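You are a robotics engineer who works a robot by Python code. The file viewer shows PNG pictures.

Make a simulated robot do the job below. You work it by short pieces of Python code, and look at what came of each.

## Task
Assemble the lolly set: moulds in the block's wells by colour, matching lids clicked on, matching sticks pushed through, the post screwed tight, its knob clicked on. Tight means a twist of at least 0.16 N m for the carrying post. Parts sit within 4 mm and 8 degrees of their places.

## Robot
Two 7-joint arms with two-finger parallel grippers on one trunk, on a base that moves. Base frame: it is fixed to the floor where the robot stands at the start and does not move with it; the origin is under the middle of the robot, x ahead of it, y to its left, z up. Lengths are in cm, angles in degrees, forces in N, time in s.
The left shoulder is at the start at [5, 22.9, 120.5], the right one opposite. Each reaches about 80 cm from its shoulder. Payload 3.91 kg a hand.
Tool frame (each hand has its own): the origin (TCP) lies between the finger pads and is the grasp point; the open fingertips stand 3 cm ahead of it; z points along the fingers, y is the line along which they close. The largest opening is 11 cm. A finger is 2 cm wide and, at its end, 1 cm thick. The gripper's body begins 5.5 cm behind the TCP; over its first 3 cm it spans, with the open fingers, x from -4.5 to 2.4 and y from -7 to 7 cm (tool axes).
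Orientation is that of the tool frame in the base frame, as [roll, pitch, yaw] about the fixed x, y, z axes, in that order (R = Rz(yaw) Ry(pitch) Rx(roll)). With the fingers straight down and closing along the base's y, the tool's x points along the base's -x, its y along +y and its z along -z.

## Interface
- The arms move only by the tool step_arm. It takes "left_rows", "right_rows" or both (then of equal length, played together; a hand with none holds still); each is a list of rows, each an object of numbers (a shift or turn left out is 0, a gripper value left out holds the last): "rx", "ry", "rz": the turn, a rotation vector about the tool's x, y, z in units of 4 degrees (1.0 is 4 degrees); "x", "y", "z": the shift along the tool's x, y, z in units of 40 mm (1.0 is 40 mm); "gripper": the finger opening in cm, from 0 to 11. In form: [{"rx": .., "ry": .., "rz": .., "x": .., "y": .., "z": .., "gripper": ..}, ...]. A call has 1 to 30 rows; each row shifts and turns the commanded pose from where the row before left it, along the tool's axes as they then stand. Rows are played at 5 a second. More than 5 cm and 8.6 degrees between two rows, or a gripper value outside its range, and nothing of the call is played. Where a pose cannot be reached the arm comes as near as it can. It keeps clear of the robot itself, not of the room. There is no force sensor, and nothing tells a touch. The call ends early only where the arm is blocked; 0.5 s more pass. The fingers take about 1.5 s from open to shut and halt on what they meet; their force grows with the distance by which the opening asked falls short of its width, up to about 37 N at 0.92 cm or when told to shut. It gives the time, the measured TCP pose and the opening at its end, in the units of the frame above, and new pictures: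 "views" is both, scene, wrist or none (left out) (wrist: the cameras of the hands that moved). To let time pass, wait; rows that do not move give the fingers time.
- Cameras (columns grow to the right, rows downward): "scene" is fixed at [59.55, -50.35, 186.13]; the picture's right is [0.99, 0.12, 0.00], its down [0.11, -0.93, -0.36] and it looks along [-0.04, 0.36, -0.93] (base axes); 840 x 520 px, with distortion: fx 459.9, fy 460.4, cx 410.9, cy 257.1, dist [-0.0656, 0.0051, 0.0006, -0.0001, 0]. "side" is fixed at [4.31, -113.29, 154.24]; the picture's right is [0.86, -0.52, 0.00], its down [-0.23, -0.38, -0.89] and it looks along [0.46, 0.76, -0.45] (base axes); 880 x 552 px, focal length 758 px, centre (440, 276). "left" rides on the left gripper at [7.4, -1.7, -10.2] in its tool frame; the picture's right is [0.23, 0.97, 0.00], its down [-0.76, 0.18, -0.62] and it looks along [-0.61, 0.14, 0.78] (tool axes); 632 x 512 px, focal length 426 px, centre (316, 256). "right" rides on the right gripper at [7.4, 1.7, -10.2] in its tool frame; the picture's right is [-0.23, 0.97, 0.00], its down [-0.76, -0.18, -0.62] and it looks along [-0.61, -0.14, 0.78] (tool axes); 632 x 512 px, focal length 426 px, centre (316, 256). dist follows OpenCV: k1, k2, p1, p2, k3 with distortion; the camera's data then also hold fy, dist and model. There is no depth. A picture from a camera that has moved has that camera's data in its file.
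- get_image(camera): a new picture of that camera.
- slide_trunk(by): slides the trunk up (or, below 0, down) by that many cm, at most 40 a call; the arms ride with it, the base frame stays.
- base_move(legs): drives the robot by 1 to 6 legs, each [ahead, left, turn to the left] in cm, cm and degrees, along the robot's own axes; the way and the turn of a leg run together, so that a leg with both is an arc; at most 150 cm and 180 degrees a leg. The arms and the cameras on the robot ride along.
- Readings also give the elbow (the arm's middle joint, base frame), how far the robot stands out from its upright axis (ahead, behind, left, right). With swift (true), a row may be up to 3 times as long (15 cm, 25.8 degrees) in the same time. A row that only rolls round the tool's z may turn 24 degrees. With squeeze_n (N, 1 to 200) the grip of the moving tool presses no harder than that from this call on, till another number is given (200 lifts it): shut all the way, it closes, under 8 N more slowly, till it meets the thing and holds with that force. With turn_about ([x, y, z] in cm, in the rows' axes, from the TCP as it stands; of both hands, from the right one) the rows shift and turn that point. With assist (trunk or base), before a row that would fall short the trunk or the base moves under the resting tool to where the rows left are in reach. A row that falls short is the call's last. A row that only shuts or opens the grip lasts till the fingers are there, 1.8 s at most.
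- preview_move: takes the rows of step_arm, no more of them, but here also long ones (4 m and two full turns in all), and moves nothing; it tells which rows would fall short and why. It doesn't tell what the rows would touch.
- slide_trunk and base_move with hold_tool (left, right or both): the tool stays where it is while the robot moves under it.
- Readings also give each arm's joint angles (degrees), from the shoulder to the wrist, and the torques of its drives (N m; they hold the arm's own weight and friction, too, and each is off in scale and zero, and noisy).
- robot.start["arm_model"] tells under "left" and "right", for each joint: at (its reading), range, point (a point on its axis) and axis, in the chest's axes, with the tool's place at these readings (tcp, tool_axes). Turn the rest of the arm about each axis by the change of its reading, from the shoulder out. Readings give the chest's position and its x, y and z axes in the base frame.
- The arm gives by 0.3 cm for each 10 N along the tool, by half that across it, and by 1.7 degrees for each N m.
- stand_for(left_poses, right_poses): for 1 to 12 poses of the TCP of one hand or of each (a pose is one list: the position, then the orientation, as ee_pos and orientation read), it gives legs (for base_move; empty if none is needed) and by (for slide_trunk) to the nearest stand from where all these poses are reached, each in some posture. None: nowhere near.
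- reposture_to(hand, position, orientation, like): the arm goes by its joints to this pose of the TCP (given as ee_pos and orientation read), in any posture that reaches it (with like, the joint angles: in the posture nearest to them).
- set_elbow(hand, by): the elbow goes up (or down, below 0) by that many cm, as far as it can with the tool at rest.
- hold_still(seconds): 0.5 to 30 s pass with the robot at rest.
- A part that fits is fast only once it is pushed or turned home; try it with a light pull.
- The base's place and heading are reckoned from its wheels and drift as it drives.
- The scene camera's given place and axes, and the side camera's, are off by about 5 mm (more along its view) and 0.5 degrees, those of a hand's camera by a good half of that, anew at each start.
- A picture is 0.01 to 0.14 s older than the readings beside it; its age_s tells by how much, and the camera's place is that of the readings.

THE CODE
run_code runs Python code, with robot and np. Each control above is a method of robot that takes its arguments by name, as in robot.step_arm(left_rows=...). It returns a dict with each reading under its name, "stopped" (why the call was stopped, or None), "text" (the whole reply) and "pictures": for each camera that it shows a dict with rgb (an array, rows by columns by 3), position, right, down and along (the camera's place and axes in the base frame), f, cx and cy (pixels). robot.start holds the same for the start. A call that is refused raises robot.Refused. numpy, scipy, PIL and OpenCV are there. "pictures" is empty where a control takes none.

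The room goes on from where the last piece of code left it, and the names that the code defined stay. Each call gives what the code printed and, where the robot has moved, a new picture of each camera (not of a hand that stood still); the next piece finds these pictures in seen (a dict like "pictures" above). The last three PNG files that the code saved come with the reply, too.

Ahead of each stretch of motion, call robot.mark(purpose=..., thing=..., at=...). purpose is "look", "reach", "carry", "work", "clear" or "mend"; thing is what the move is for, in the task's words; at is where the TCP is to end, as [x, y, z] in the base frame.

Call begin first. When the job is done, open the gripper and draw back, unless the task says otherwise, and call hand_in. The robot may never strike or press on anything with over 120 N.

Request:
begin()

```text
The code runs in /workdir/runs/start0.
time_s: 0.0
left_ee_pos: [40.55, 9.28, 121.34]
left_orientation: [-179.8, 0.0, -179.9]
left_width: 11.02
left_joint angles: [117.0, 29.7, -87.4, 98.3, 116.0, -101.8, 72.0]
left_joint torques: [11.93, -1.26, 5.41, -3.2, 0.08, 0.1, -0.04]
left_elbow: [29.81, 36.32, 133.3]
right_ee_pos: [36.88, -19.39, 113.11]
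right_orientation: [180.0, 0.0, 179.9]
right_width: 11.0
right_joint angles: [84.6, 48.0, -59.7, 119.7, -79.7, 114.4, -107.0]
right_joint torques: [11.59, 0.53, 5.85, -0.58, 0.01, -0.14, 0.1]
right_elbow: [27.08, -44.83, 119.55]
trunk travel left (down, up): [-42.5, 7.8]
robot x, y, heading: [-0.11, 0.08, -0.0]
stands out: [45.1, 29.5, 42.4, 51.7]
chest position: [0.08, -0.18, 120.51]
chest axes: [[1.0, 0.0, 0.0], [0.0, 1.0, 0.0], [0.0, 0.0, 1.0]]
at 0 s; pictures: scene, right, left, side
```

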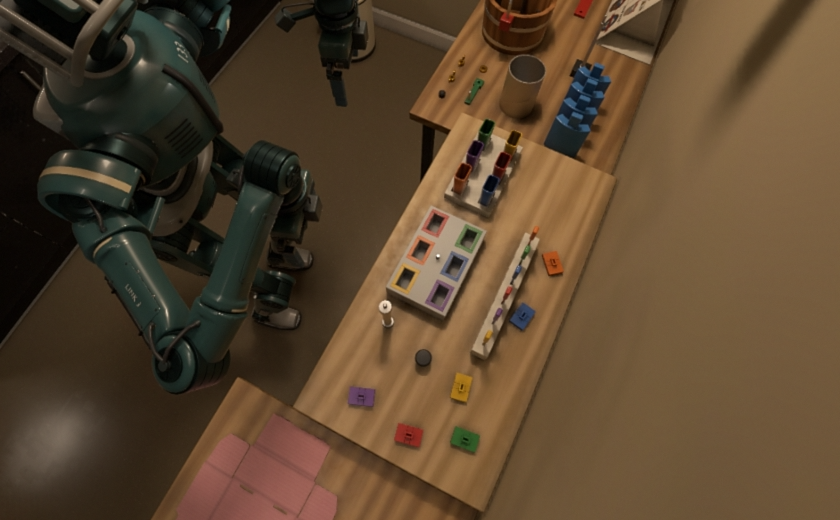

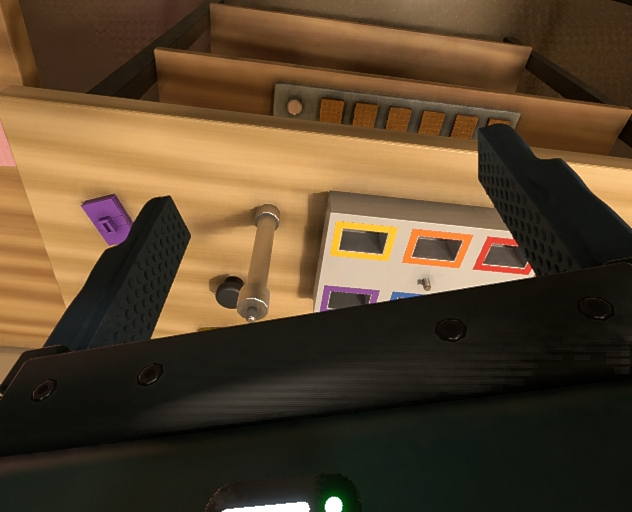

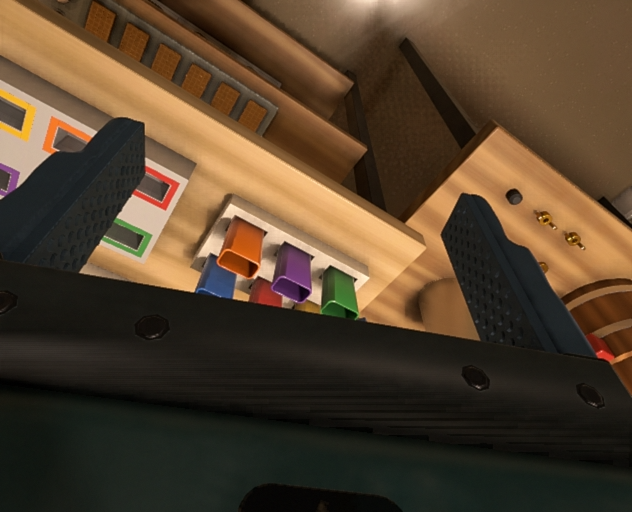

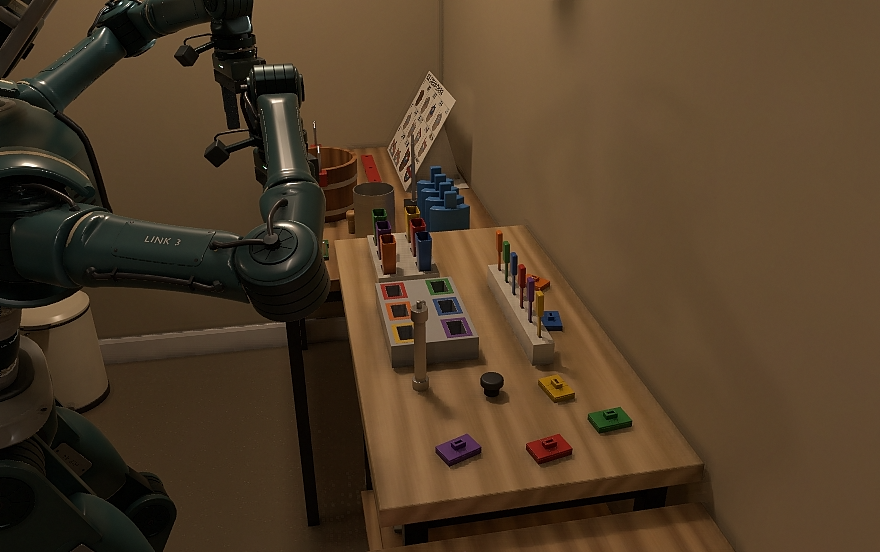

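```python
import numpy as np, cv2
from PIL import Image
S=robot.start
print(S.keys())
for k,v in S['pictures'].items():
    print(k,{a:(b if a!='rgb' else b.shape) for a,b in v.items()})
print(S['arm_model'])
def crop(p,box,s,name,grid=True):
    rgb=p['rgb'] if isinstance(p,dict) else p
    x0,y0,x1,y1=box
    im=cv2.resize(rgb[y0:y1,x0:x1],None,fx=s,fy=s,interpolation=cv2.INTER_CUBIC)
    Image.fromarray(im).save(name)
P=S['pictures']
crop(P['scene'],(370,100,590,370),5,'a.png')
crop(P['side'],(350,190,650,480),4,'b.png')
crop(P['scene'],(330,280,530,470),5,'c.png')
```

```text
dict_keys(['stopped', 'text', 'time_s', 'left_ee_pos', 'left_orientation', 'left_width', 'left_joint angles', 'left_joint torques', 'left_elbow', 'right_ee_pos', 'right_orientation', 'right_width', 'right_joint angles', 'right_joint torques', 'right_elbow', 'trunk travel left (down, up)', 'robot x, y, heading', 'stands out', 'chest position', 'chest axes', 'pictures', 'arm_model'])
scene {'position': array([ 59.55, -50.35, 186.13]), 'right': array([0.9933, 0.1153, 0.    ]), 'down': array([ 0.1075, -0.9259, -0.3621]), 'along': array([-0.0418,  0.3597, -0.9321]), 'f': 459.9, 'cx': 410.9, 'cy': 257.1, 'fy': 460.4, 'dist': array([-0.0656,  0.0051,  0.0006, -0.0001,  0.    ]), 'model': 'radial', 'age_s': 0.086, 'rgb': (520, 840, 3)}
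right {'position': array([ 29.58, -17.75, 123.36]), 'right': array([ 2.276e-01,  9.738e-01, -5.000e-04]), 'down': array([ 0.7614, -0.1776,  0.6235]), 'along': array([ 0.607 , -0.1422, -0.7819]), 'f': 426.2, 'cx': 316.0, 'cy': 256.0, 'age_s': 0.02, 'rgb': (512, 632, 3)}
left {'position': array([ 33.33,   7.48, 131.65]), 'right': array([-0.2287,  0.9735, -0.0011]), 'down': array([0.7618, 0.1796, 0.6224]), 'along': array([ 0.6061,  0.1415, -0.7827]), 'f': 426.2, 'cx': 316.0, 'cy': 256.0, 'age_s': 0.031, 'rgb': (512, 632, 3)}
side {'position': array([   4.31, -113.29,  154.24]), 'right': array([ 0.8556, -0.5177,  0.    ]), 'down': array([-0.2326, -0.3844, -0.8934]), 'along': array([ 0.4625,  0.7643, -0.4493]), 'f': 758.3, 'cx': 440.0, 'cy': 276.0, 'age_s': 0.079, 'rgb': (552, 880, 3)}
{'left': {'at': [117.01, 29.67, -87.42, 98.26, 115.99, -101.76, 72.01], 'range': [[-66.0, 170.0], [-23.0, 147.0], [-147.0, 147.0], [2.0, 144.0], [-164.0, 164.0], [-115.0, 115.0], [-172.0, 172.0]], 'point': [[5.0, 16.46, 0.0], [5.0, 22.9, 0.0], [12.2, 27.5, 3.67], [29.84, 36.51, 12.76], [34.41, 28.31, 15.59], [40.63, 9.33, 19.77], [40.63, 9.32, 14.27]], 'axis': [[0.0, -1.0, 0.0], [-0.4542, 0.0, 0.8909], [-0.7741, -0.4949, -0.3947], [0.4735, -0.0391, -0.8799], [-0.3045, 0.9302, -0.2051], [-0.9504, -0.311, 0.0003], [-0.0001, 0.0014, 1.0]], 'slides': [False, False, False, False, False, False, False], 'tcp': [40.63, 9.31, 0.77], 'tool_axes': [[-1.0, -0.0022, -0.0001], [-0.0022, 1.0, -0.0014], [0.0001, -0.0014, -1.0]]}, 'right': {'at': [84.57, 47.98, -59.74, 119.67, -79.69, 114.44, -107.05], 'range': [[-66.0, 170.0], [-23.0, 147.0], [-147.0, 147.0], [2.0, 144.0], [-164.0, 164.0], [-115.0, 115.0], [-172.0, 172.0]], 'point': [[5.0, -16.46, 0.0], [5.0, -22.9, 0.0], [11.2, -29.81, -0.59], [27.03, -44.77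, -1.08], [31.43, -37.14, 3.22], [36.87, -19.39, 11.68], [36.87, -19.39, 6.18]], 'axis': [[0.0, -1.0, 0.0], [-0.0947, 0.0, -0.9955], [0.6664, -0.7429, -0.0634], [-0.2909, -0.3373, 0.8953], [0.2667, 0.8701, 0.4144], [-0.9561, 0.2931, -0.0002], [0.0004, 0.0006, -1.0]], 'slides': [False, False, False, False, False, False, False], 'tcp': [36.88, -19.38, -7.32], 'tool_axes': [[-1.0, -0.0001, -0.0004], [-0.0001, 1.0, 0.0006], [0.0004, 0.0006, -1.0]]}}
at 0 s; pictures: a.png, b.png, c.png
```

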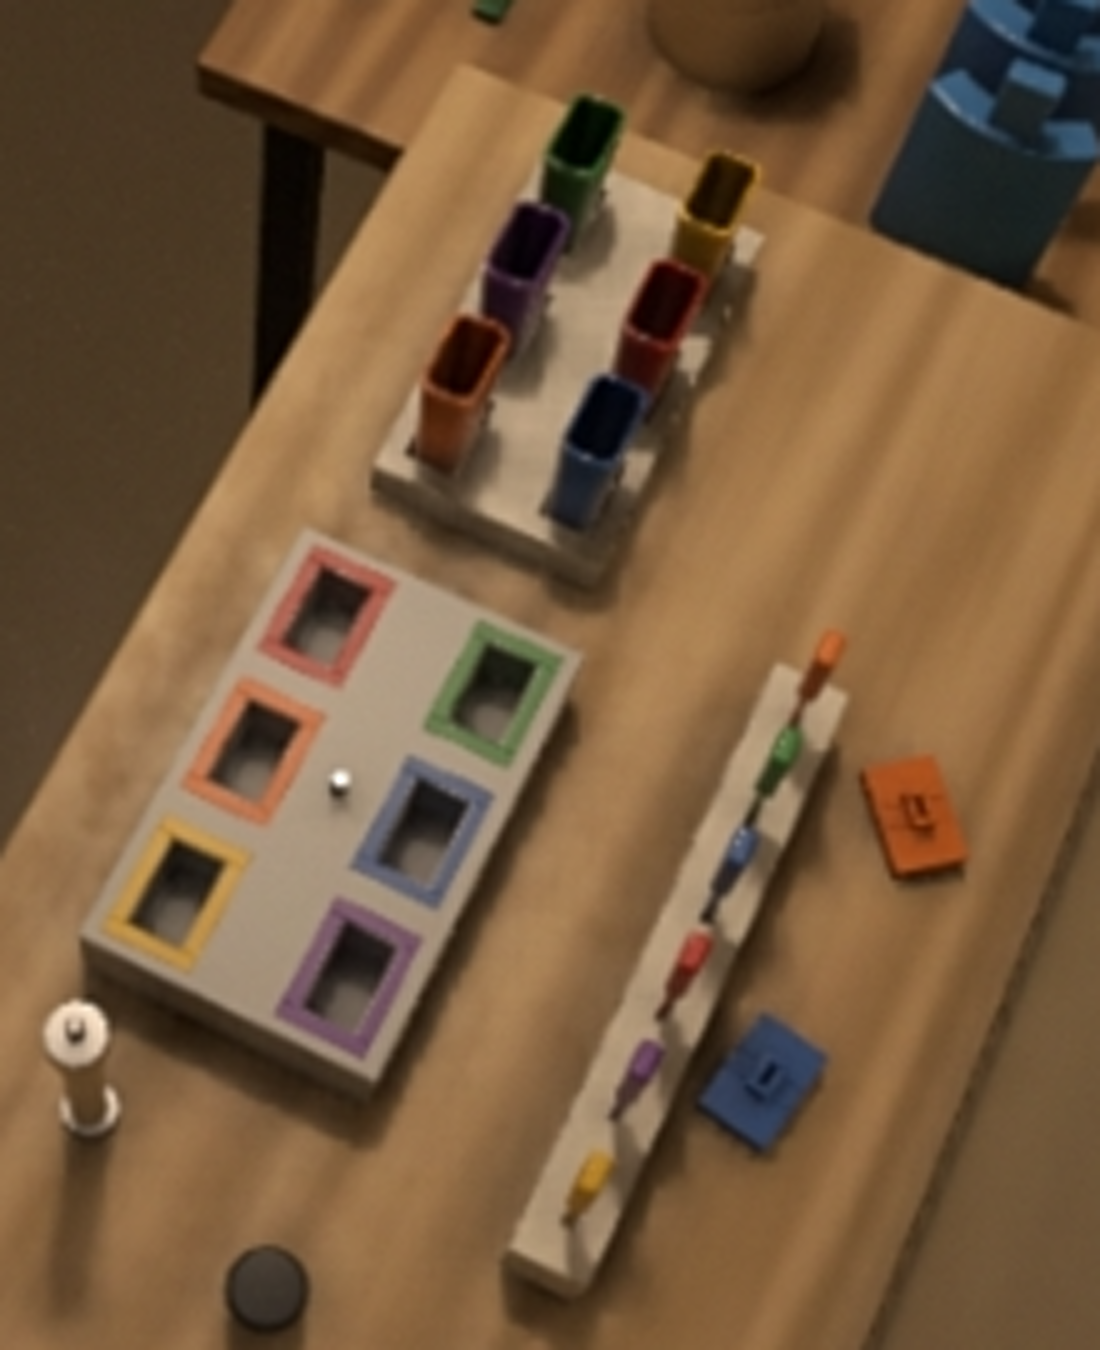

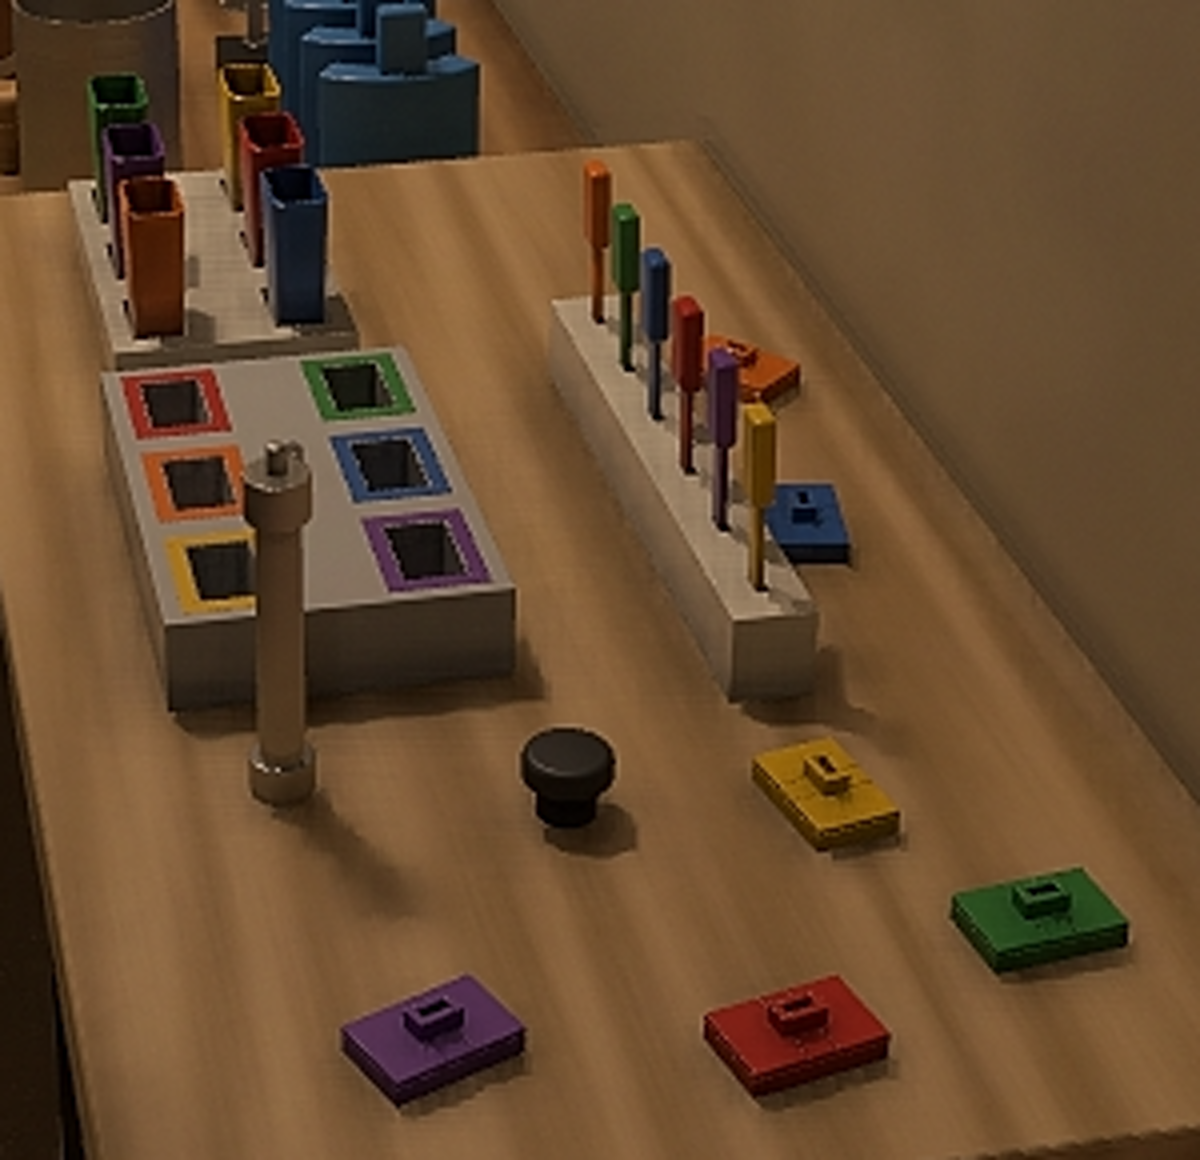

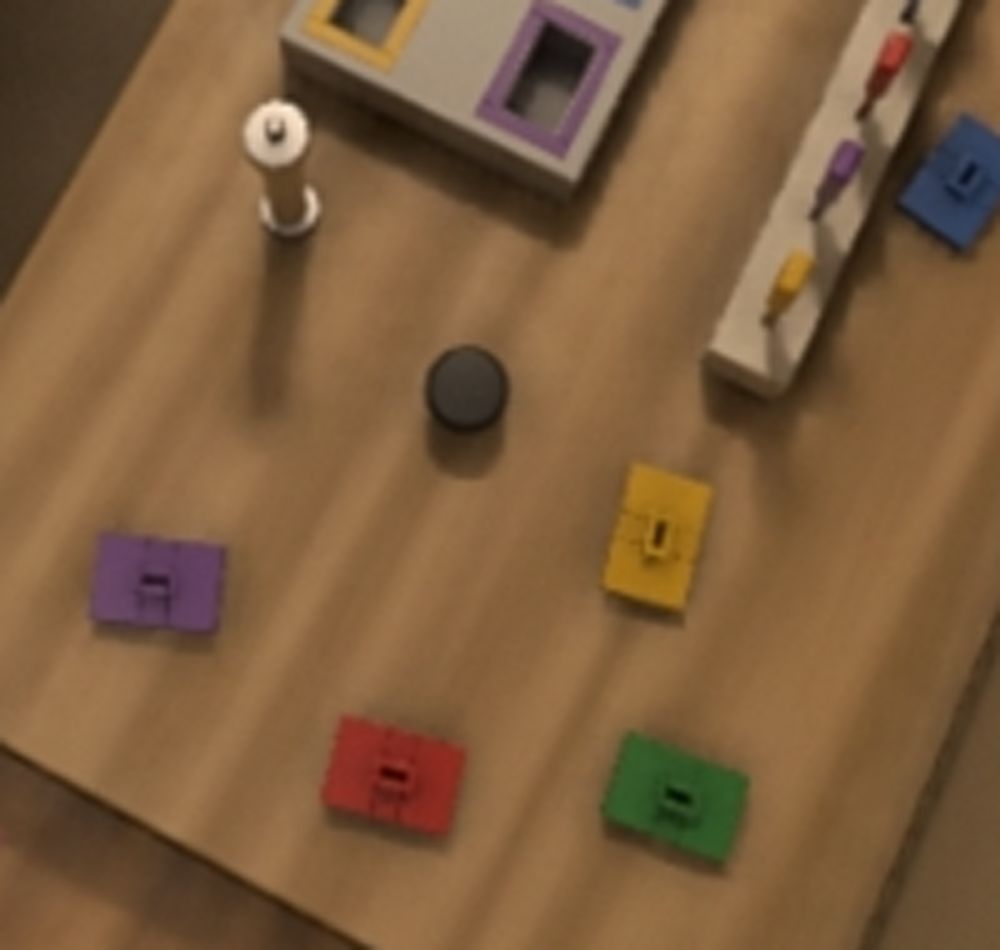

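```python
def cropg(p,box,s,name=None,step=10,pts=None):
    rgb=p['rgb'] if isinstance(p,dict) else p
    x0,y0,x1,y1=box
    im=cv2.resize(np.ascontiguousarray(rgb[y0:y1,x0:x1]),None,fx=s,fy=s,interpolation=cv2.INTER_CUBIC)
    # tick marks: pixel-centre coordinates
    for x in range((x0//step+1)*step,x1,step):
        X=int((x-x0+0.5)*s); cv2.line(im,(X,0),(X,8),(255,255,255),1); cv2.putText(im,str(x),(X-12,20),0,0.35,(255,255,255),1)
    for y in range((y0//step+1)*step,y1,step):
        Y=int((y-y0+0.5)*s); cv2.line(im,(0,Y),(8,Y),(255,255,255),1); cv2.putText(im,str(y),(10,Y+4),0,0.35,(255,255,255),1)
    if pts is not None:
        for q in pts:
            X=int((q[0]-x0+0.5)*s);Y=int((q[1]-y0+0.5)*s); cv2.drawMarker(im,(X,Y),(0,255,255),cv2.MARKER_CROSS,9,1)
    if name: Image.fromarray(im).save(name)
    return im
cropg(P['right'],(200,180,540,340),4,'a.png',20)
cropg(P['left'],(0,70,380,330),4,'b.png',20)
cropg(P['side'],(365,260,495,400),8,'c.png')
```

```text
at 0 s; pictures: a.png, b.png, c.png
```

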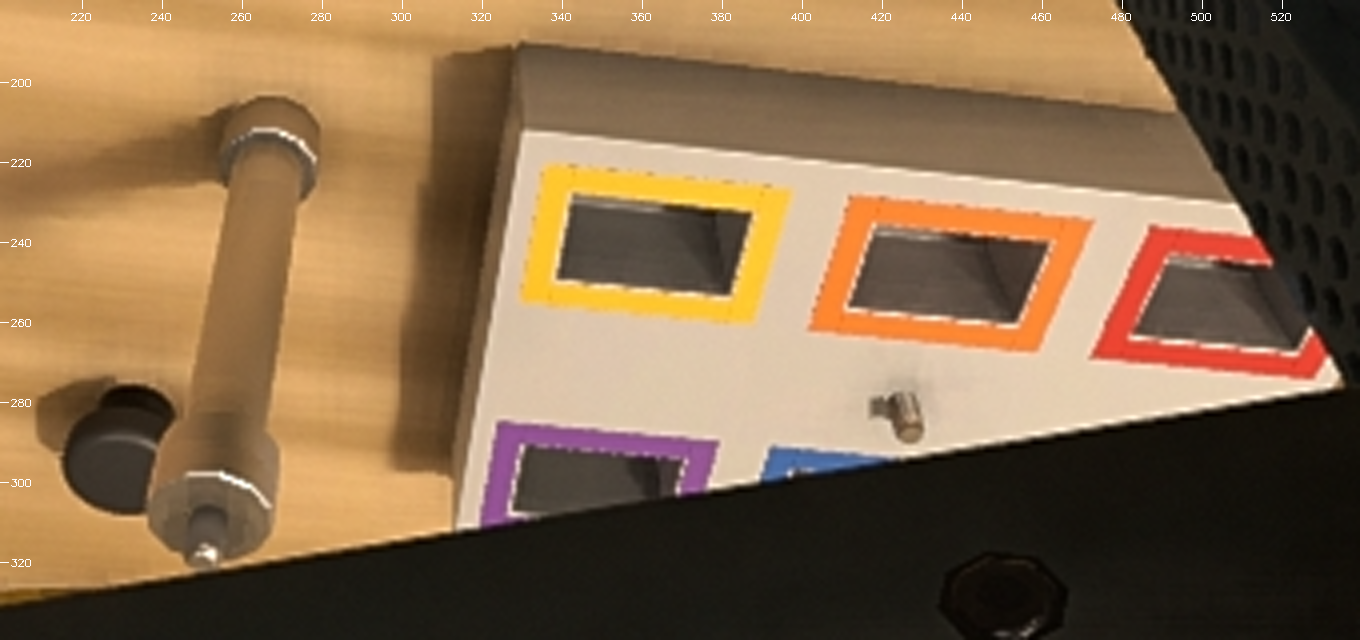

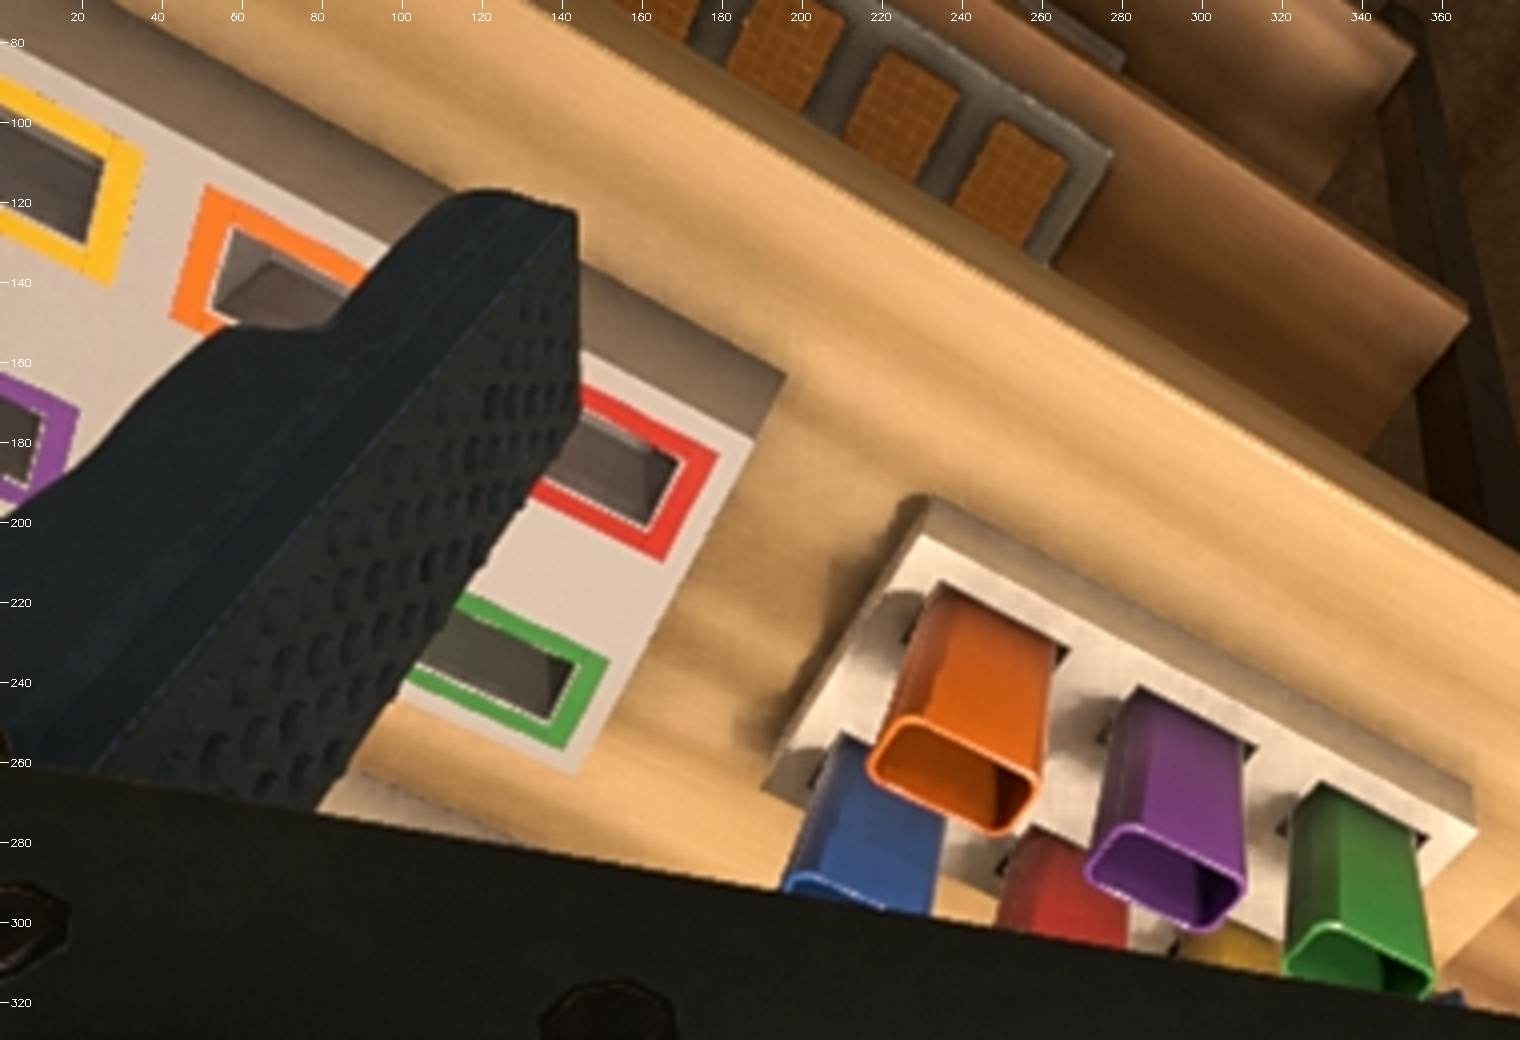

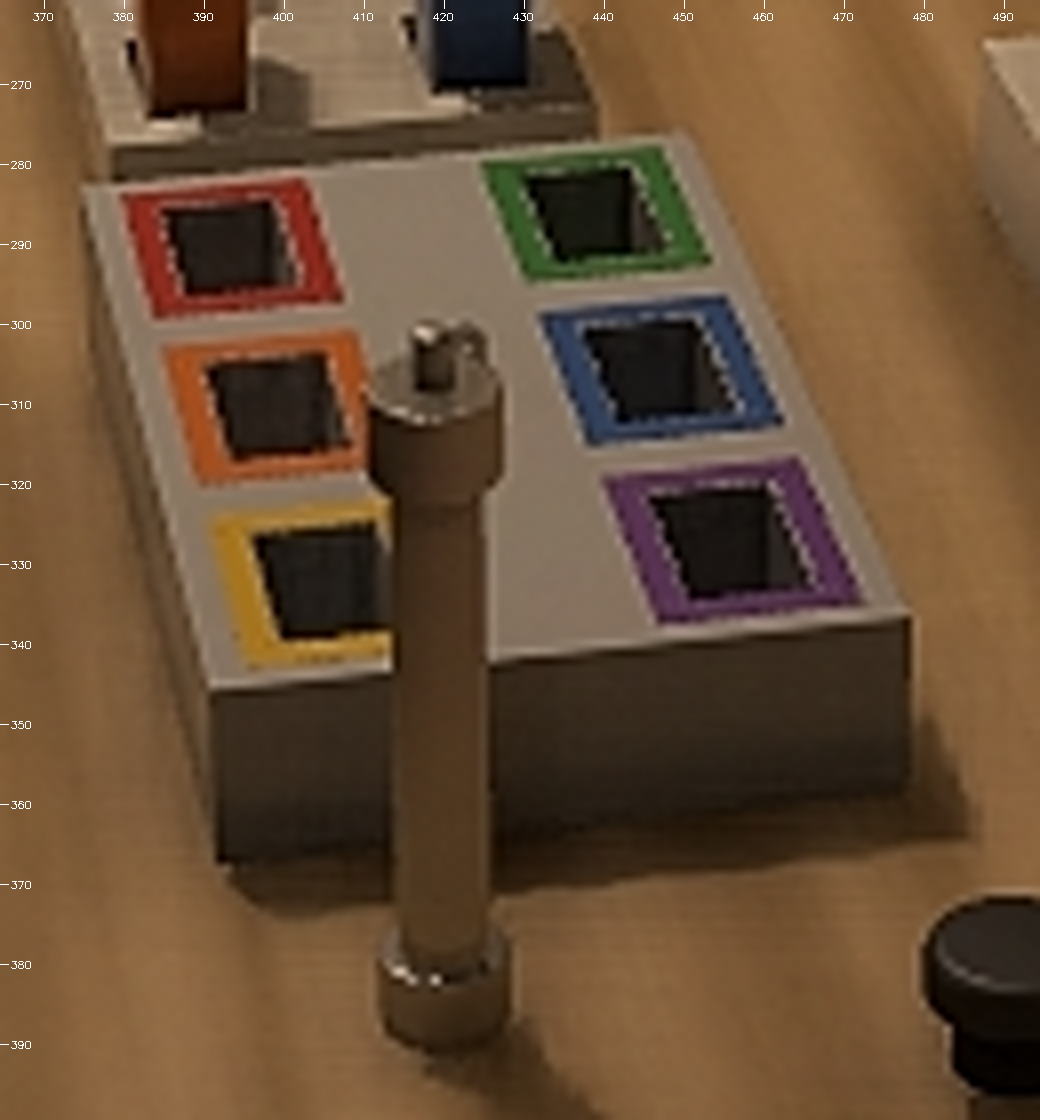

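```python
from scipy.spatial.transform import Rotation as Rot
from scipy.optimize import least_squares
from scipy.ndimage import map_coordinates, gaussian_filter
def camR(p): 
    R=np.array([p['right'],p['down'],p['along']],float)
    U,_,Vt=np.linalg.svd(R); return U@Vt
def proj(p,X):
    X=np.atleast_2d(np.array(X,float)); c=(X-p['position'])@camR(p).T
    x=c[:,0]/c[:,2]; y=c[:,1]/c[:,2]
    if 'dist' in p:
        k1,k2,p1,p2,k3=p['dist']; r2=x*x+y*y; f=1+k1*r2+k2*r2**2+k3*r2**3
        x,y=x*f+2*p1*x*y+p2*(r2+2*x*x), y*f+p1*(r2+2*y*y)+2*p2*x*y
    return np.c_[p['f']*x+p['cx']-0.5, p.get('fy',p['f'])*y+p['cy']-0.5]
def ray(p,uv):
    x=(uv[0]+0.5-p['cx'])/p['f']; y=(uv[1]+0.5-p['cy'])/p.get('fy',p['f'])
    if 'dist' in p:
        k1,k2,p1,p2,k3=p['dist']; x0,y0=x,y
        for i in range(20):
            r2=x*x+y*y; f=1+k1*r2+k2*r2**2+k3*r2**3
            x,y=(x0-2*p1*x*y-p2*(r2+2*x*x))/f,(y0-p1*(r2+2*y*y)-2*p2*x*y)/f
    d=camR(p).T@np.array([x,y,1.]); return d/np.linalg.norm(d)
def onz(p,uv,z):
    d=ray(p,uv); return p['position']+d*(z-p['position'][2])/d[2]
def tri(obs):
    A=np.zeros((3,3));b=np.zeros(3)
    for p,uv in obs:
        d=ray(p,uv);M=np.eye(3)-np.outer(d,d);w=1/1.;A+=M;b+=M@p['position']
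    X=np.linalg.solve(A,b)
    return X,[np.round(proj(p,X)[0]-uv,1).tolist() for p,uv in obs]
def c2p(X,Y,x0,y0,s): return np.array([x0+X/s-0.5,y0+Y/s-0.5])
sc=lambda X,Y:c2p(X,Y,370,100,5); sd=lambda X,Y:c2p(X,Y,365,260,8); rt=lambda X,Y:c2p(X,Y,200,180,4); lf=lambda X,Y:c2p(X,Y,0,70,4)
np.set_printoptions(precision=2,suppress=True,linewidth=160)
print('blk nearR',tri([(P['scene'],sc(82,935)),(P['side'],sd(210,690)),(P['right'],rt(525,129))]))
print('blk nearR bot',tri([(P['side'],sd(218,862)),(P['right'],rt(520,42))]))
print('blk nearL',tri([(P['scene'],sc(305,528)),(P['side'],sd(82,186)),(P['left'],lf(755,441))]))
print('blk farL',tri([(P['scene'],sc(583,655)),(P['side'],sd(685,132)),(P['left'],lf(575,775))]))
print('blk farR',tri([(P['scene'],sc(372,1075)),(P['side'],sd(910,614))]))
print('post tip',tri([(P['scene'],sc(76,1025)),(P['side'],sd(432,328)),(P['right'],rt(204,555))]))
print('orange mould',tri([(P['scene'],sc(466,358)),(P['side'],c2p(152,192,350,190,4)),(P['left'],lf(953,775))]))
cropg(P['scene'],(380,200,495,325),10,'a.png')
cropg(P['scene'],(440,110,530,220),10,'b.png')
cropg(P['side'],(360,195,445,285),12,'c.png')
```

```text
blk nearR (array([ 50.81, -21.12,  90.03]), [[0.2, 1.3], [-1.0, -0.4], [1.6, 0.3]])
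blk nearR bot (array([ 50.89, -21.3 ,  85.88]), [[-0.3, 0.2], [0.1, 0.6]])
blk nearL (array([58.38, -0.61, 90.42]), [[-0.5, 2.0], [-0.8, -1.2], [2.5, 1.8]])
blk farL (array([71.64, -5.57, 90.43]), [[-0.5, 2.0], [-0.8, -0.8], [2.0, 1.6]])
blk farR (array([ 64.17, -25.87,  90.05]), [[1.2, 1.2], [-2.2, -0.4]])
post tip (array([ 52.06, -27.99, 100.94]), [[0.2, 1.1], [-1.6, 0.4], [1.7, 2.0]])
orange mould (array([64.82,  6.27, 95.37]), [[-0.8, 2.3], [-0.7, -0.7], [2.7, 2.9]])
at 0 s; pictures: a.png, b.png, c.png
```

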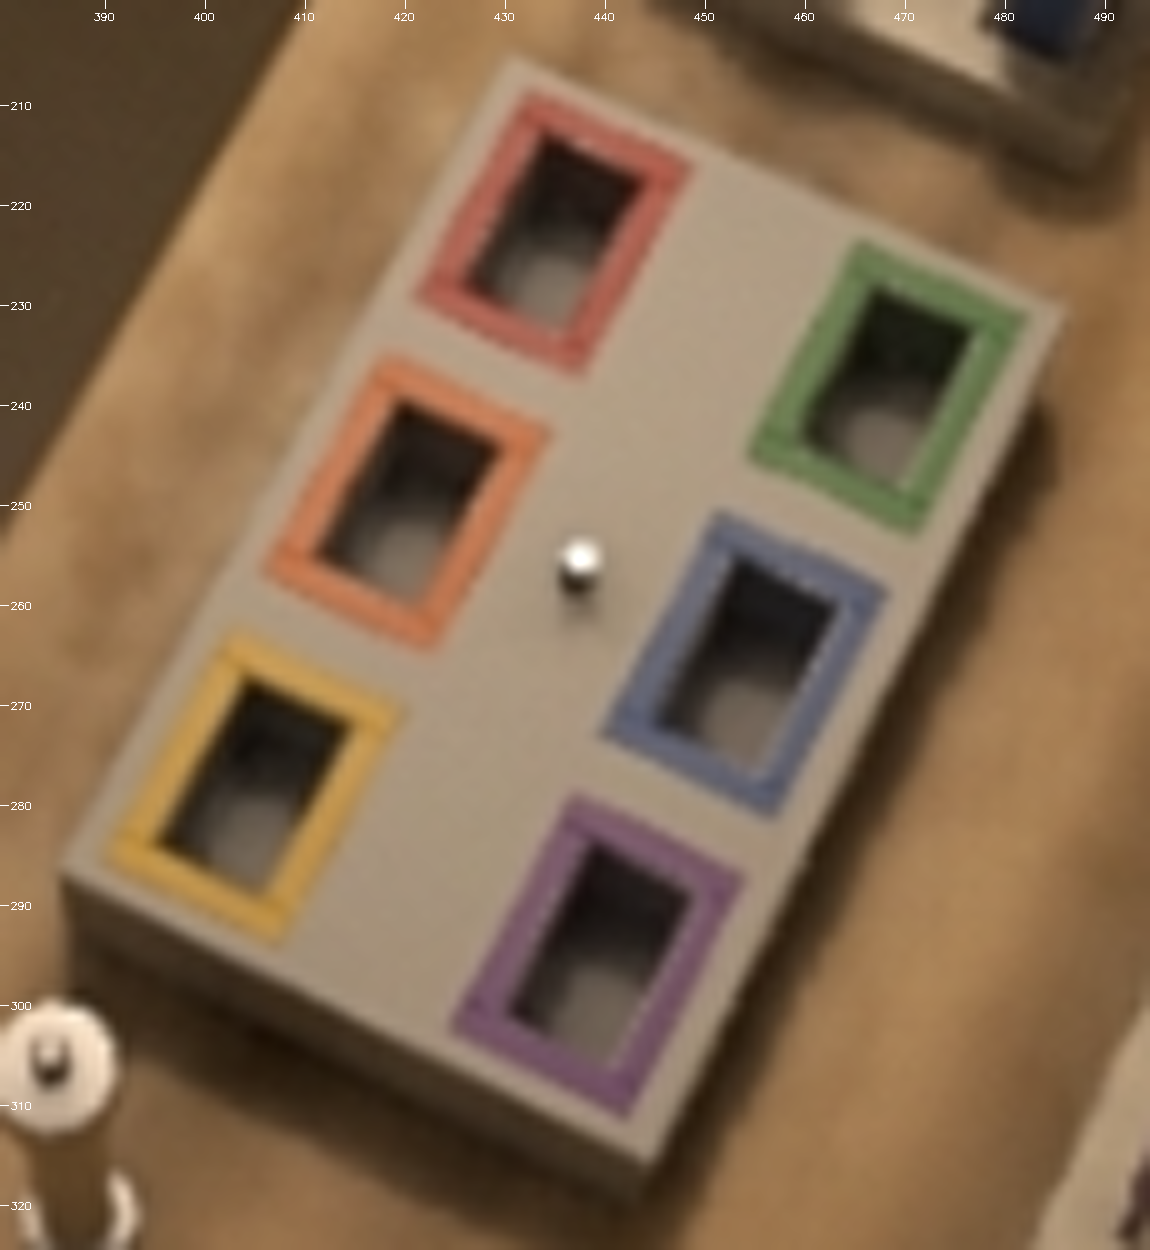

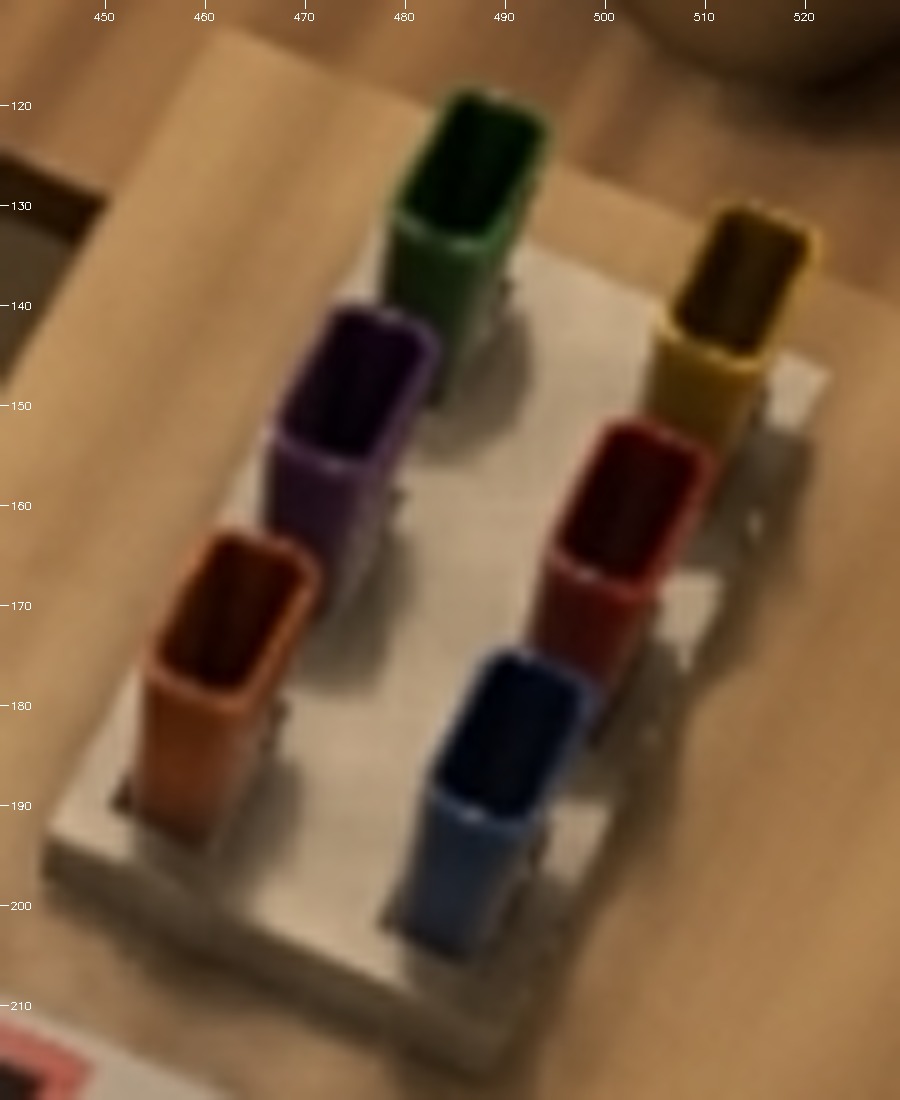

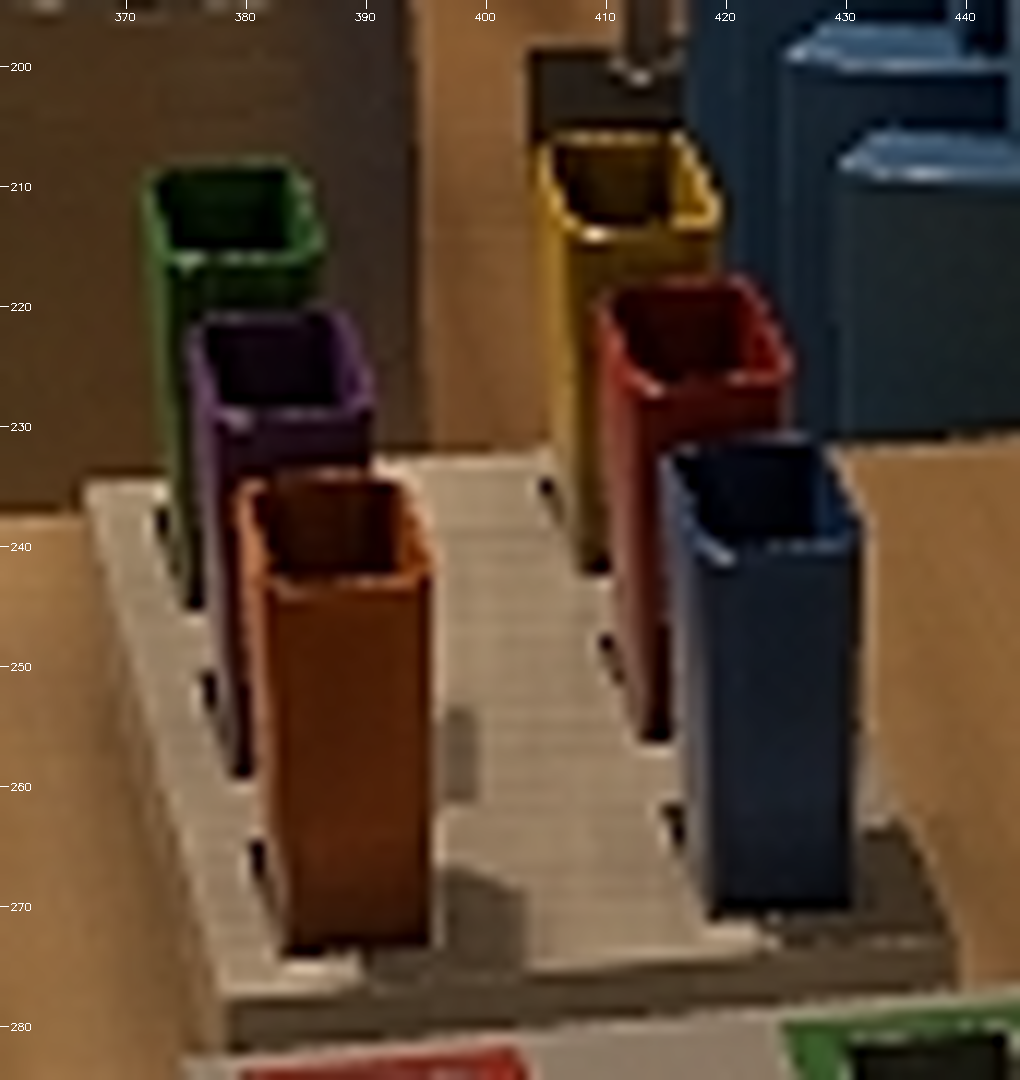

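```python
def Rz(a): return Rot.from_euler('z',a,degrees=True).as_matrix()
def poseR(o): return Rot.from_euler('xyz',o,degrees=True).as_matrix()
WELL={'yellow':(-1,-1),'orange':(-1,0),'red':(-1,1),'purple':(1,-1),'blue':(1,0),'green':(1,1)}
sc2=lambda X,Y:c2p(X,Y,380,200,10)
# observations: cam, kind, idx, (sv,su), uv
OB=[]
def add(cam,col,pts,f):
    for s,q in zip([(-1,-1),(-1,1),(1,1),(1,-1)],pts):
        if q is not None: OB.append((cam,col,s,f(*q)))
add('scene','red',[(413,294),(530,87),(697,165),(580,380)],sc2)
add('scene','orange',[(259,570),(385,350),(556,430),(432,655)],sc2)
add('scene','yellow',[(103,858),(232,630),(405,712),(277,947)],sc2)
add('scene','green',[(745,455),(860,236),(1030,316),(915,538)],sc2)
add('scene','blue',[(598,733),(718,508),(890,593),(772,820)],sc2)
add('scene','purple',[(446,1025),(572,790),(748,878),(627,1120)],sc2)
add('scene','B',[(58,870),(512,54),(1070,307),(648,1167)],sc2)
add('side','red',[(155,320),(120,193),(304,177),(346,303)],sd)
add('side','orange',[(200,487),(161,345),(356,329),None],sd)
add('side','yellow',[(248,670),(206,514),None,None],sd)
add('side','green',[(527,283),(480,160),(661,144),(713,266)],sd)
add('side','blue',[(588,446),(537,312),(727,294),(785,426)],sd)
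add('side','purple',[(658,627),(602,476),(801,457),(864,603)],sd)
add('side','B',[(210,690),(82,186),(685,132),(910,614)],sd)
add('right','yellow',[(543,163),(792,188),(753,324),(520,301)],rt)
add('right','orange',[(849,195),(1094,219),(1037,352),(808,330)],rt)
add('right','red',[(1150,226),None,(1314,378),(1089,357)],rt)
add('right','purple',[(498,421),(719,441),None,None],rt)
add('right','blue',[(771,446),None,None,None],rt)
add('right','B',[(525,129),None,None,None],rt)
add('left','yellow',[None,(145,153),(110,288),None],lf)
add('left','orange',[(207,183),None,None,(169,317)],lf)
add('left','red',[None,(720,454),(663,563),None],lf)
add('left','green',[None,(610,660),(563,751),None],lf)
add('left','purple',[None,(80,409),None,None],lf)
add('left','B',[None,(755,441),(575,775),None],lf)
add('left','Bb',[None,(787,373),None,None],lf)
add('right','Bb',[(520,42),None,None,None],rt)
add('side','Bb',[(218,862),None,None,(908,790)],sd)
def corr(p,d):
    q=dict(p); R=camR(p); q['position']=p['position']+R.T@d[:3]
    R2=Rot.from_rotvec(np.radians(d[3:6])).as_matrix()@R
    q['right'],q['down'],q['along']=R2; return q
CAMS=['scene','side','right','left']
def blkpt(b,col,s):
    bx,by,bz,psi,a,pp,hv,hu,Hv,Hu,h=b
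    if col=='B': l=[s[0]*Hv,s[1]*Hu,0]
    elif col=='Bb': l=[s[0]*Hv,s[1]*Hu,-h]
    else: l=[WELL[col][0]*a+s[0]*hv,WELL[col][1]*pp+s[1]*hu,0]
    return np.array([bx,by,bz])+Rz(psi)@l
sd2=lambda X,Y:c2p(X,Y,360,195,12); sc3=lambda X,Y:c2p(X,Y,440,110,10); sdb=lambda X,Y:c2p(X,Y,350,190,4)
FREE={'posttip':[('scene',sc2(50,1056)),('side',sd(432,330)),('right',rt(204,555))],
'm_orange':[('scene',sc3(232,618)),('side',sd2(335,528)),('left',lf(954,775))],
'm_purple':[('scene',sc3(356,387)),('side',sd2(281,364)),('left',lf(1166,878))],
'm_green':[('scene',sc3(470,170)),('side',sd2(232,212))],
'm_blue':[('scene',sc3(514,735)),('side',sd2(760,494))],
'm_red':[('scene',sc3(630,507)),('side',sd2(696,335))],
'm_yellow':[('scene',sc3(740,283)),('side',sd2(629,183))],
'rack_nr':[('scene',sc3(42,838)),('side',sd2(224,995)),('left',lf(922,531))],
'rack_nl':[('side',sd2(82,484)),('left',lf(1478,830))],
'tab_nl':[('scene',sc3(222,22)),('side',np.array([335.5,240.])),('left',np.array([426.,246.]))],
'l_purple':[('scene',c2p(157,580,330,280,5)),('side',sdb(434,1010)),('right',np.array([108.5,224.5]))],
'l_red':[('scene',c2p(395,773,330,280,5)),('side',sdb(797,1005))],
'l_green':[('scene',c2p(678,796,330,280,5)),('side',sdb(1041,891))],
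'l_yellow':[('scene',c2p(659,535,330,280,5)),('side',sdb(826,763))],
'l_blue':[('scene',sc(766,1076)),('side',sdb(804,496))],
'l_orange':[('scene',sc(918,808)),('side',sdb(740,349))],
'knob':[('scene',c2p(467,386,330,280,5)),('side',sdb(568,753))],
's_yellow':[('scene',sc(596,1168)),('side',sdb(759,411))],
's_purple':[('scene',sc(646,1056)),('side',sdb(723,356))],
's_red':[('scene',sc(697,946)),('side',sdb(688,303))],
's_blue':[('scene',sc(741,843)),('side',sdb(655,255))],
's_green':[('scene',sc(787,742)),('side',sdb(625,209))],
's_orange':[('scene',sc(830,645)),('side',sdb(597,166))],
'sb_yellow':[('scene',sc(570,1215)),('side',sdb(759,587))],
'sr_nr':[('scene',sc(508,1250)),('side',sdb(733,618))],
'sr_nl':[('scene',sc(779,662)),('side',sdb(552,300))],
'sr_fr':[('scene',sc(582,1286)),('side',sdb(818,612))],
}
names=list(FREE)
def res(x):
    b=x[:11]; D={c:x[11+6*i:17+6*i] for i,c in enumerate(CAMS)}; C={c:corr(P[c],D[c]) for c in CAMS}
    r=[]
    for cam,col,s,uv in OB: r+=list((proj(C[cam],blkpt(b,col,s))[0]-uv)/0.4)
    for i,n in enumerate(names):
        for cam,uv in FREE[n]: r+=list((proj(C[cam],x[35+3*i:38+3*i])[0]-uv)/0.6)
    for c in CAMS:
        k=1 if c in('scene','side') else 0.55
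        r+=list(D[c]/(k*np.array([.35,.35,.6,.35,.35,.35])))
    return np.array(r)
x0=np.r_[[61.2,-13.3,90,-20,4.4,7,2,2.8,7,11,4],np.zeros(24),np.concatenate([tri([(P[c],uv) for c,uv in FREE[n]])[0] for n in names])]
so=least_squares(res,x0,loss='soft_l1'); x=so.x
print(x[:11], np.sqrt(np.mean(so.fun**2)))
cov=np.linalg.inv(so.jac.T@so.jac); print(np.sqrt(np.diag(cov))[:11])
DC={c:x[11+6*i:17+6*i] for i,c in enumerate(CAMS)}; print(DC)
B=x[:11].copy(); FP={n:x[35+3*i:38+3*i] for i,n in enumerate(names)}
for n in names: print(n,FP[n],Rz(-B[3])@(FP[n]-B[:3]),[np.round(proj(corr(P[c],DC[c]),FP[n])[0]-uv,1).tolist() for c,uv in FREE[n]])
```

```text
[ 61.3  -13.69  90.02 -20.37   4.18   7.47   2.12   3.02   7.12  11.11   4.13] 0.492615223726688
[0.26 0.21 0.32 0.14 0.02 0.04 0.01 0.02 0.04 0.06 0.06]
{'scene': array([ 0.  ,  0.15,  0.57,  0.38, -0.02,  0.1 ]), 'side': array([ 0.07,  0.3 ,  0.22, -0.02,  0.02, -0.2 ]), 'right': array([-0.08,  0.1 , -0.47, -0.01,  0.36, -0.05]), 'left': array([ 0.15,  0.01,  0.03, -0.01, -0.07,  0.09])}
posttip [ 52.06 -28.52 100.86] [ -3.5  -17.13  10.84] [[-0.3, -0.3], [0.1, 0.4], [0.0, 0.2]]
m_orange [64.96  6.15 94.76] [-3.48 19.87  4.74] [[-0.2, -0.1], [0.1, 0.1], [0.0, 0.1]]
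m_purple [67.41 12.7  94.76] [-3.46 26.86  4.75] [[-0.1, 0.0], [0.2, -0.2], [0.0, -0.1]]
m_green [69.76 19.19 94.74] [-3.51 33.77  4.72] [[0.0, 0.0], [-0.0, -0.0]]
m_blue [71.55  3.94 94.66] [ 3.48 20.09  4.65] [[-0.1, -0.1], [0.1, 0.0]]
m_red [73.95 10.27 94.68] [ 3.52 26.86  4.66] [[-0.0, -0.0], [0.0, 0.0]]
m_yellow [76.3  16.77 94.73] [ 3.46 33.77  4.71] [[0.0, 0.0], [-0.0, -0.0]]
rack_nr [61.4   3.81 88.26] [-6.   16.44 -1.76] [[0.4, -0.9], [-0.2, 0.4], [-0.2, -0.0]]
rack_nl [68.7  23.4  88.35] [-5.97 37.34 -1.67] [[0.3, -0.3], [0.1, -0.3]]
tab_nl [64.   30.26 85.47] [-12.76  42.14  -4.54] [[0.2, 0.0], [-1.1, 0.3], [-0.1, 0.3]]
l_purple [ 48.7  -44.61  87.44] [ -1.05 -33.38  -2.58] [[-0.0, -0.5], [-0.3, 0.7], [-0.0, 0.7]]
l_red [ 59.3  -50.97  87.69] [ 11.1  -35.65  -2.33] [[-0.2, -0.2], [0.2, 0.0]]
l_green [ 70.65 -50.57  87.72] [ 21.6  -31.32  -2.29] [[-0.1, -0.1], [0.1, 0.0]]
l_yellow [ 69.02 -40.51  87.9 ] [ 16.58 -22.46  -2.11] [[-0.2, -0.2], [0.2, 0.0]]
l_blue [ 81.18 -23.93  87.92] [22.2  -2.68 -2.09] [[0.1, 0.1], [-0.1, -0.0]]
l_orange [ 87.86 -10.59  87.68] [23.82 12.14 -2.34] [[0.4, 0.4], [-0.5, -0.0]]
knob [ 60.55 -35.48  88.46] [  6.88 -20.7   -1.55] [[0.1, 0.1], [-0.1, -0.0]]
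s_yellow [ 72.56 -30.94  97.72] [ 16.56 -12.26   7.7 ] [[0.0, 0.0], [-0.0, -0.0]]
s_purple [ 74.29 -26.31  97.69] [16.57 -7.31  7.68] [[0.2, 0.2], [-0.2, -0.0]]
s_red [ 76.08 -21.55  97.68] [16.59 -2.23  7.66] [[0.1, 0.1], [-0.1, -0.0]]
s_blue [ 77.68 -16.99  97.72] [16.51  2.6   7.7 ] [[0.1, 0.1], [-0.1, -0.0]]
s_green [ 79.43 -12.33  97.74] [16.52  7.58  7.72] [[0.1, 0.1], [-0.1, -0.0]]
s_orange [81.12 -7.73 97.78] [16.51 12.48  7.76] [[0.1, 0.1], [-0.1, -0.0]]
sb_yellow [ 72.8  -31.31  89.74] [ 16.92 -12.52  -0.28] [[0.1, 0.1], [-0.2, -0.0]]
sr_nr [ 70.22 -33.04  90.01] [ 15.1  -15.04  -0.  ] [[-0.2, -0.2], [0.3, 0.0]]
sr_nl [80.74 -4.98 89.8 ] [15.2  14.93 -0.22] [[0.0, 0.0], [-0.0, -0.0]]
sr_fr [ 73.48 -34.22  89.87] [ 18.56 -15.02  -0.15] [[0.2, 0.2], [-0.2, -0.0]]
at 0 s; pictures: none, as the robot has not moved
```

```python
C0={c:corr(P[c],DC[c]) for c in CAMS}
def toB(X): return (np.array(X)-np.r_[B[:2],0])@Rz(B[3])
def frB(l): return np.r_[B[:2],0]+np.array(l)@Rz(B[3]).T
print('feet',onz(C0['scene'],(301,318),4),onz(C0['scene'],(313,258),4))
print('knee',tri([(C0['scene'],np.array([294,282.])),(C0['side'],np.array([175,510.]))]))
print('tab corners',[toB(onz(C0['scene'],q,85.9)) for q in [(293,406),(484,511),(615,176),(462,112)]])
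print('other table R',[toB(onz(C0['scene'],q,z)) for q in [(238,378),(152,519)] for z in (70,76,80)])
print('inner well', [toB(onz(C0['right'],rt(*q),B[2])) for q in [(571,193),(752,211),(730,296),(556,280)]])
print('inner well', [toB(onz(C0['right'],rt(*q),B[2])) for q in [(875,226),(1051,240),(1018,324),(846,309)]])
print('stud',tri([(C0['scene'],sc2(581,555)),(C0['right'],rt(909,431))]),toB(onz(C0['right'],rt(903,403),B[2])))
g=lambda im:np.clip(255*(im/255.)**0.55,0,255).astype(np.uint8)
cropg(g(P['scene']['rgb']),(200,150,420,420),4,'a.png',20)
cropg(g(P['side']['rgb']),(0,250,440,552),3,'b.png',20)
cropg(P['side'],(480,220,580,375),8,'c.png')
```

```text
feet [ 10.86 -13.07   4.  ] [10.78 12.96  4.  ]
knee (array([ 18.98, -13.3 ,  63.4 ]), [[-11.7, -8.6], [25.0, 5.4]])
tab corners [array([-12.74, -41.83,  85.9 ]), array([ 30.8 , -41.74,  85.9 ]), array([30.01, 41.88, 85.9 ]), array([-12.6 ,  41.74,  85.9 ])]
other table R [array([-32.2 , -43.66,  70.  ]), array([-29.95, -43.2 ,  76.  ]), array([-28.45, -42.9 ,  80.  ]), array([-32.28, -79.71,  70.  ]), array([-30.03, -77.38,  76.  ]), array([-28.53, -75.83,  80.  ])]
inner well [array([-5.5 , -9.72, 90.02]), array([-5.52, -5.28, 90.02]), array([-2.88, -5.24, 90.02]), array([-2.83, -9.67, 90.02])]
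inner well [array([-5.45, -2.2 , 90.02]), array([-5.58,  2.19, 90.02]), array([-2.9 ,  2.25, 90.02]), array([-2.83, -2.23, 90.02])]
stud (array([ 61.3 , -13.62,  91.27]), [[-0.1, 0.4], [0.8, 0.2]]) [ 0.1   0.1  90.02]
at 0 s; pictures: a.png, b.png, c.png
```

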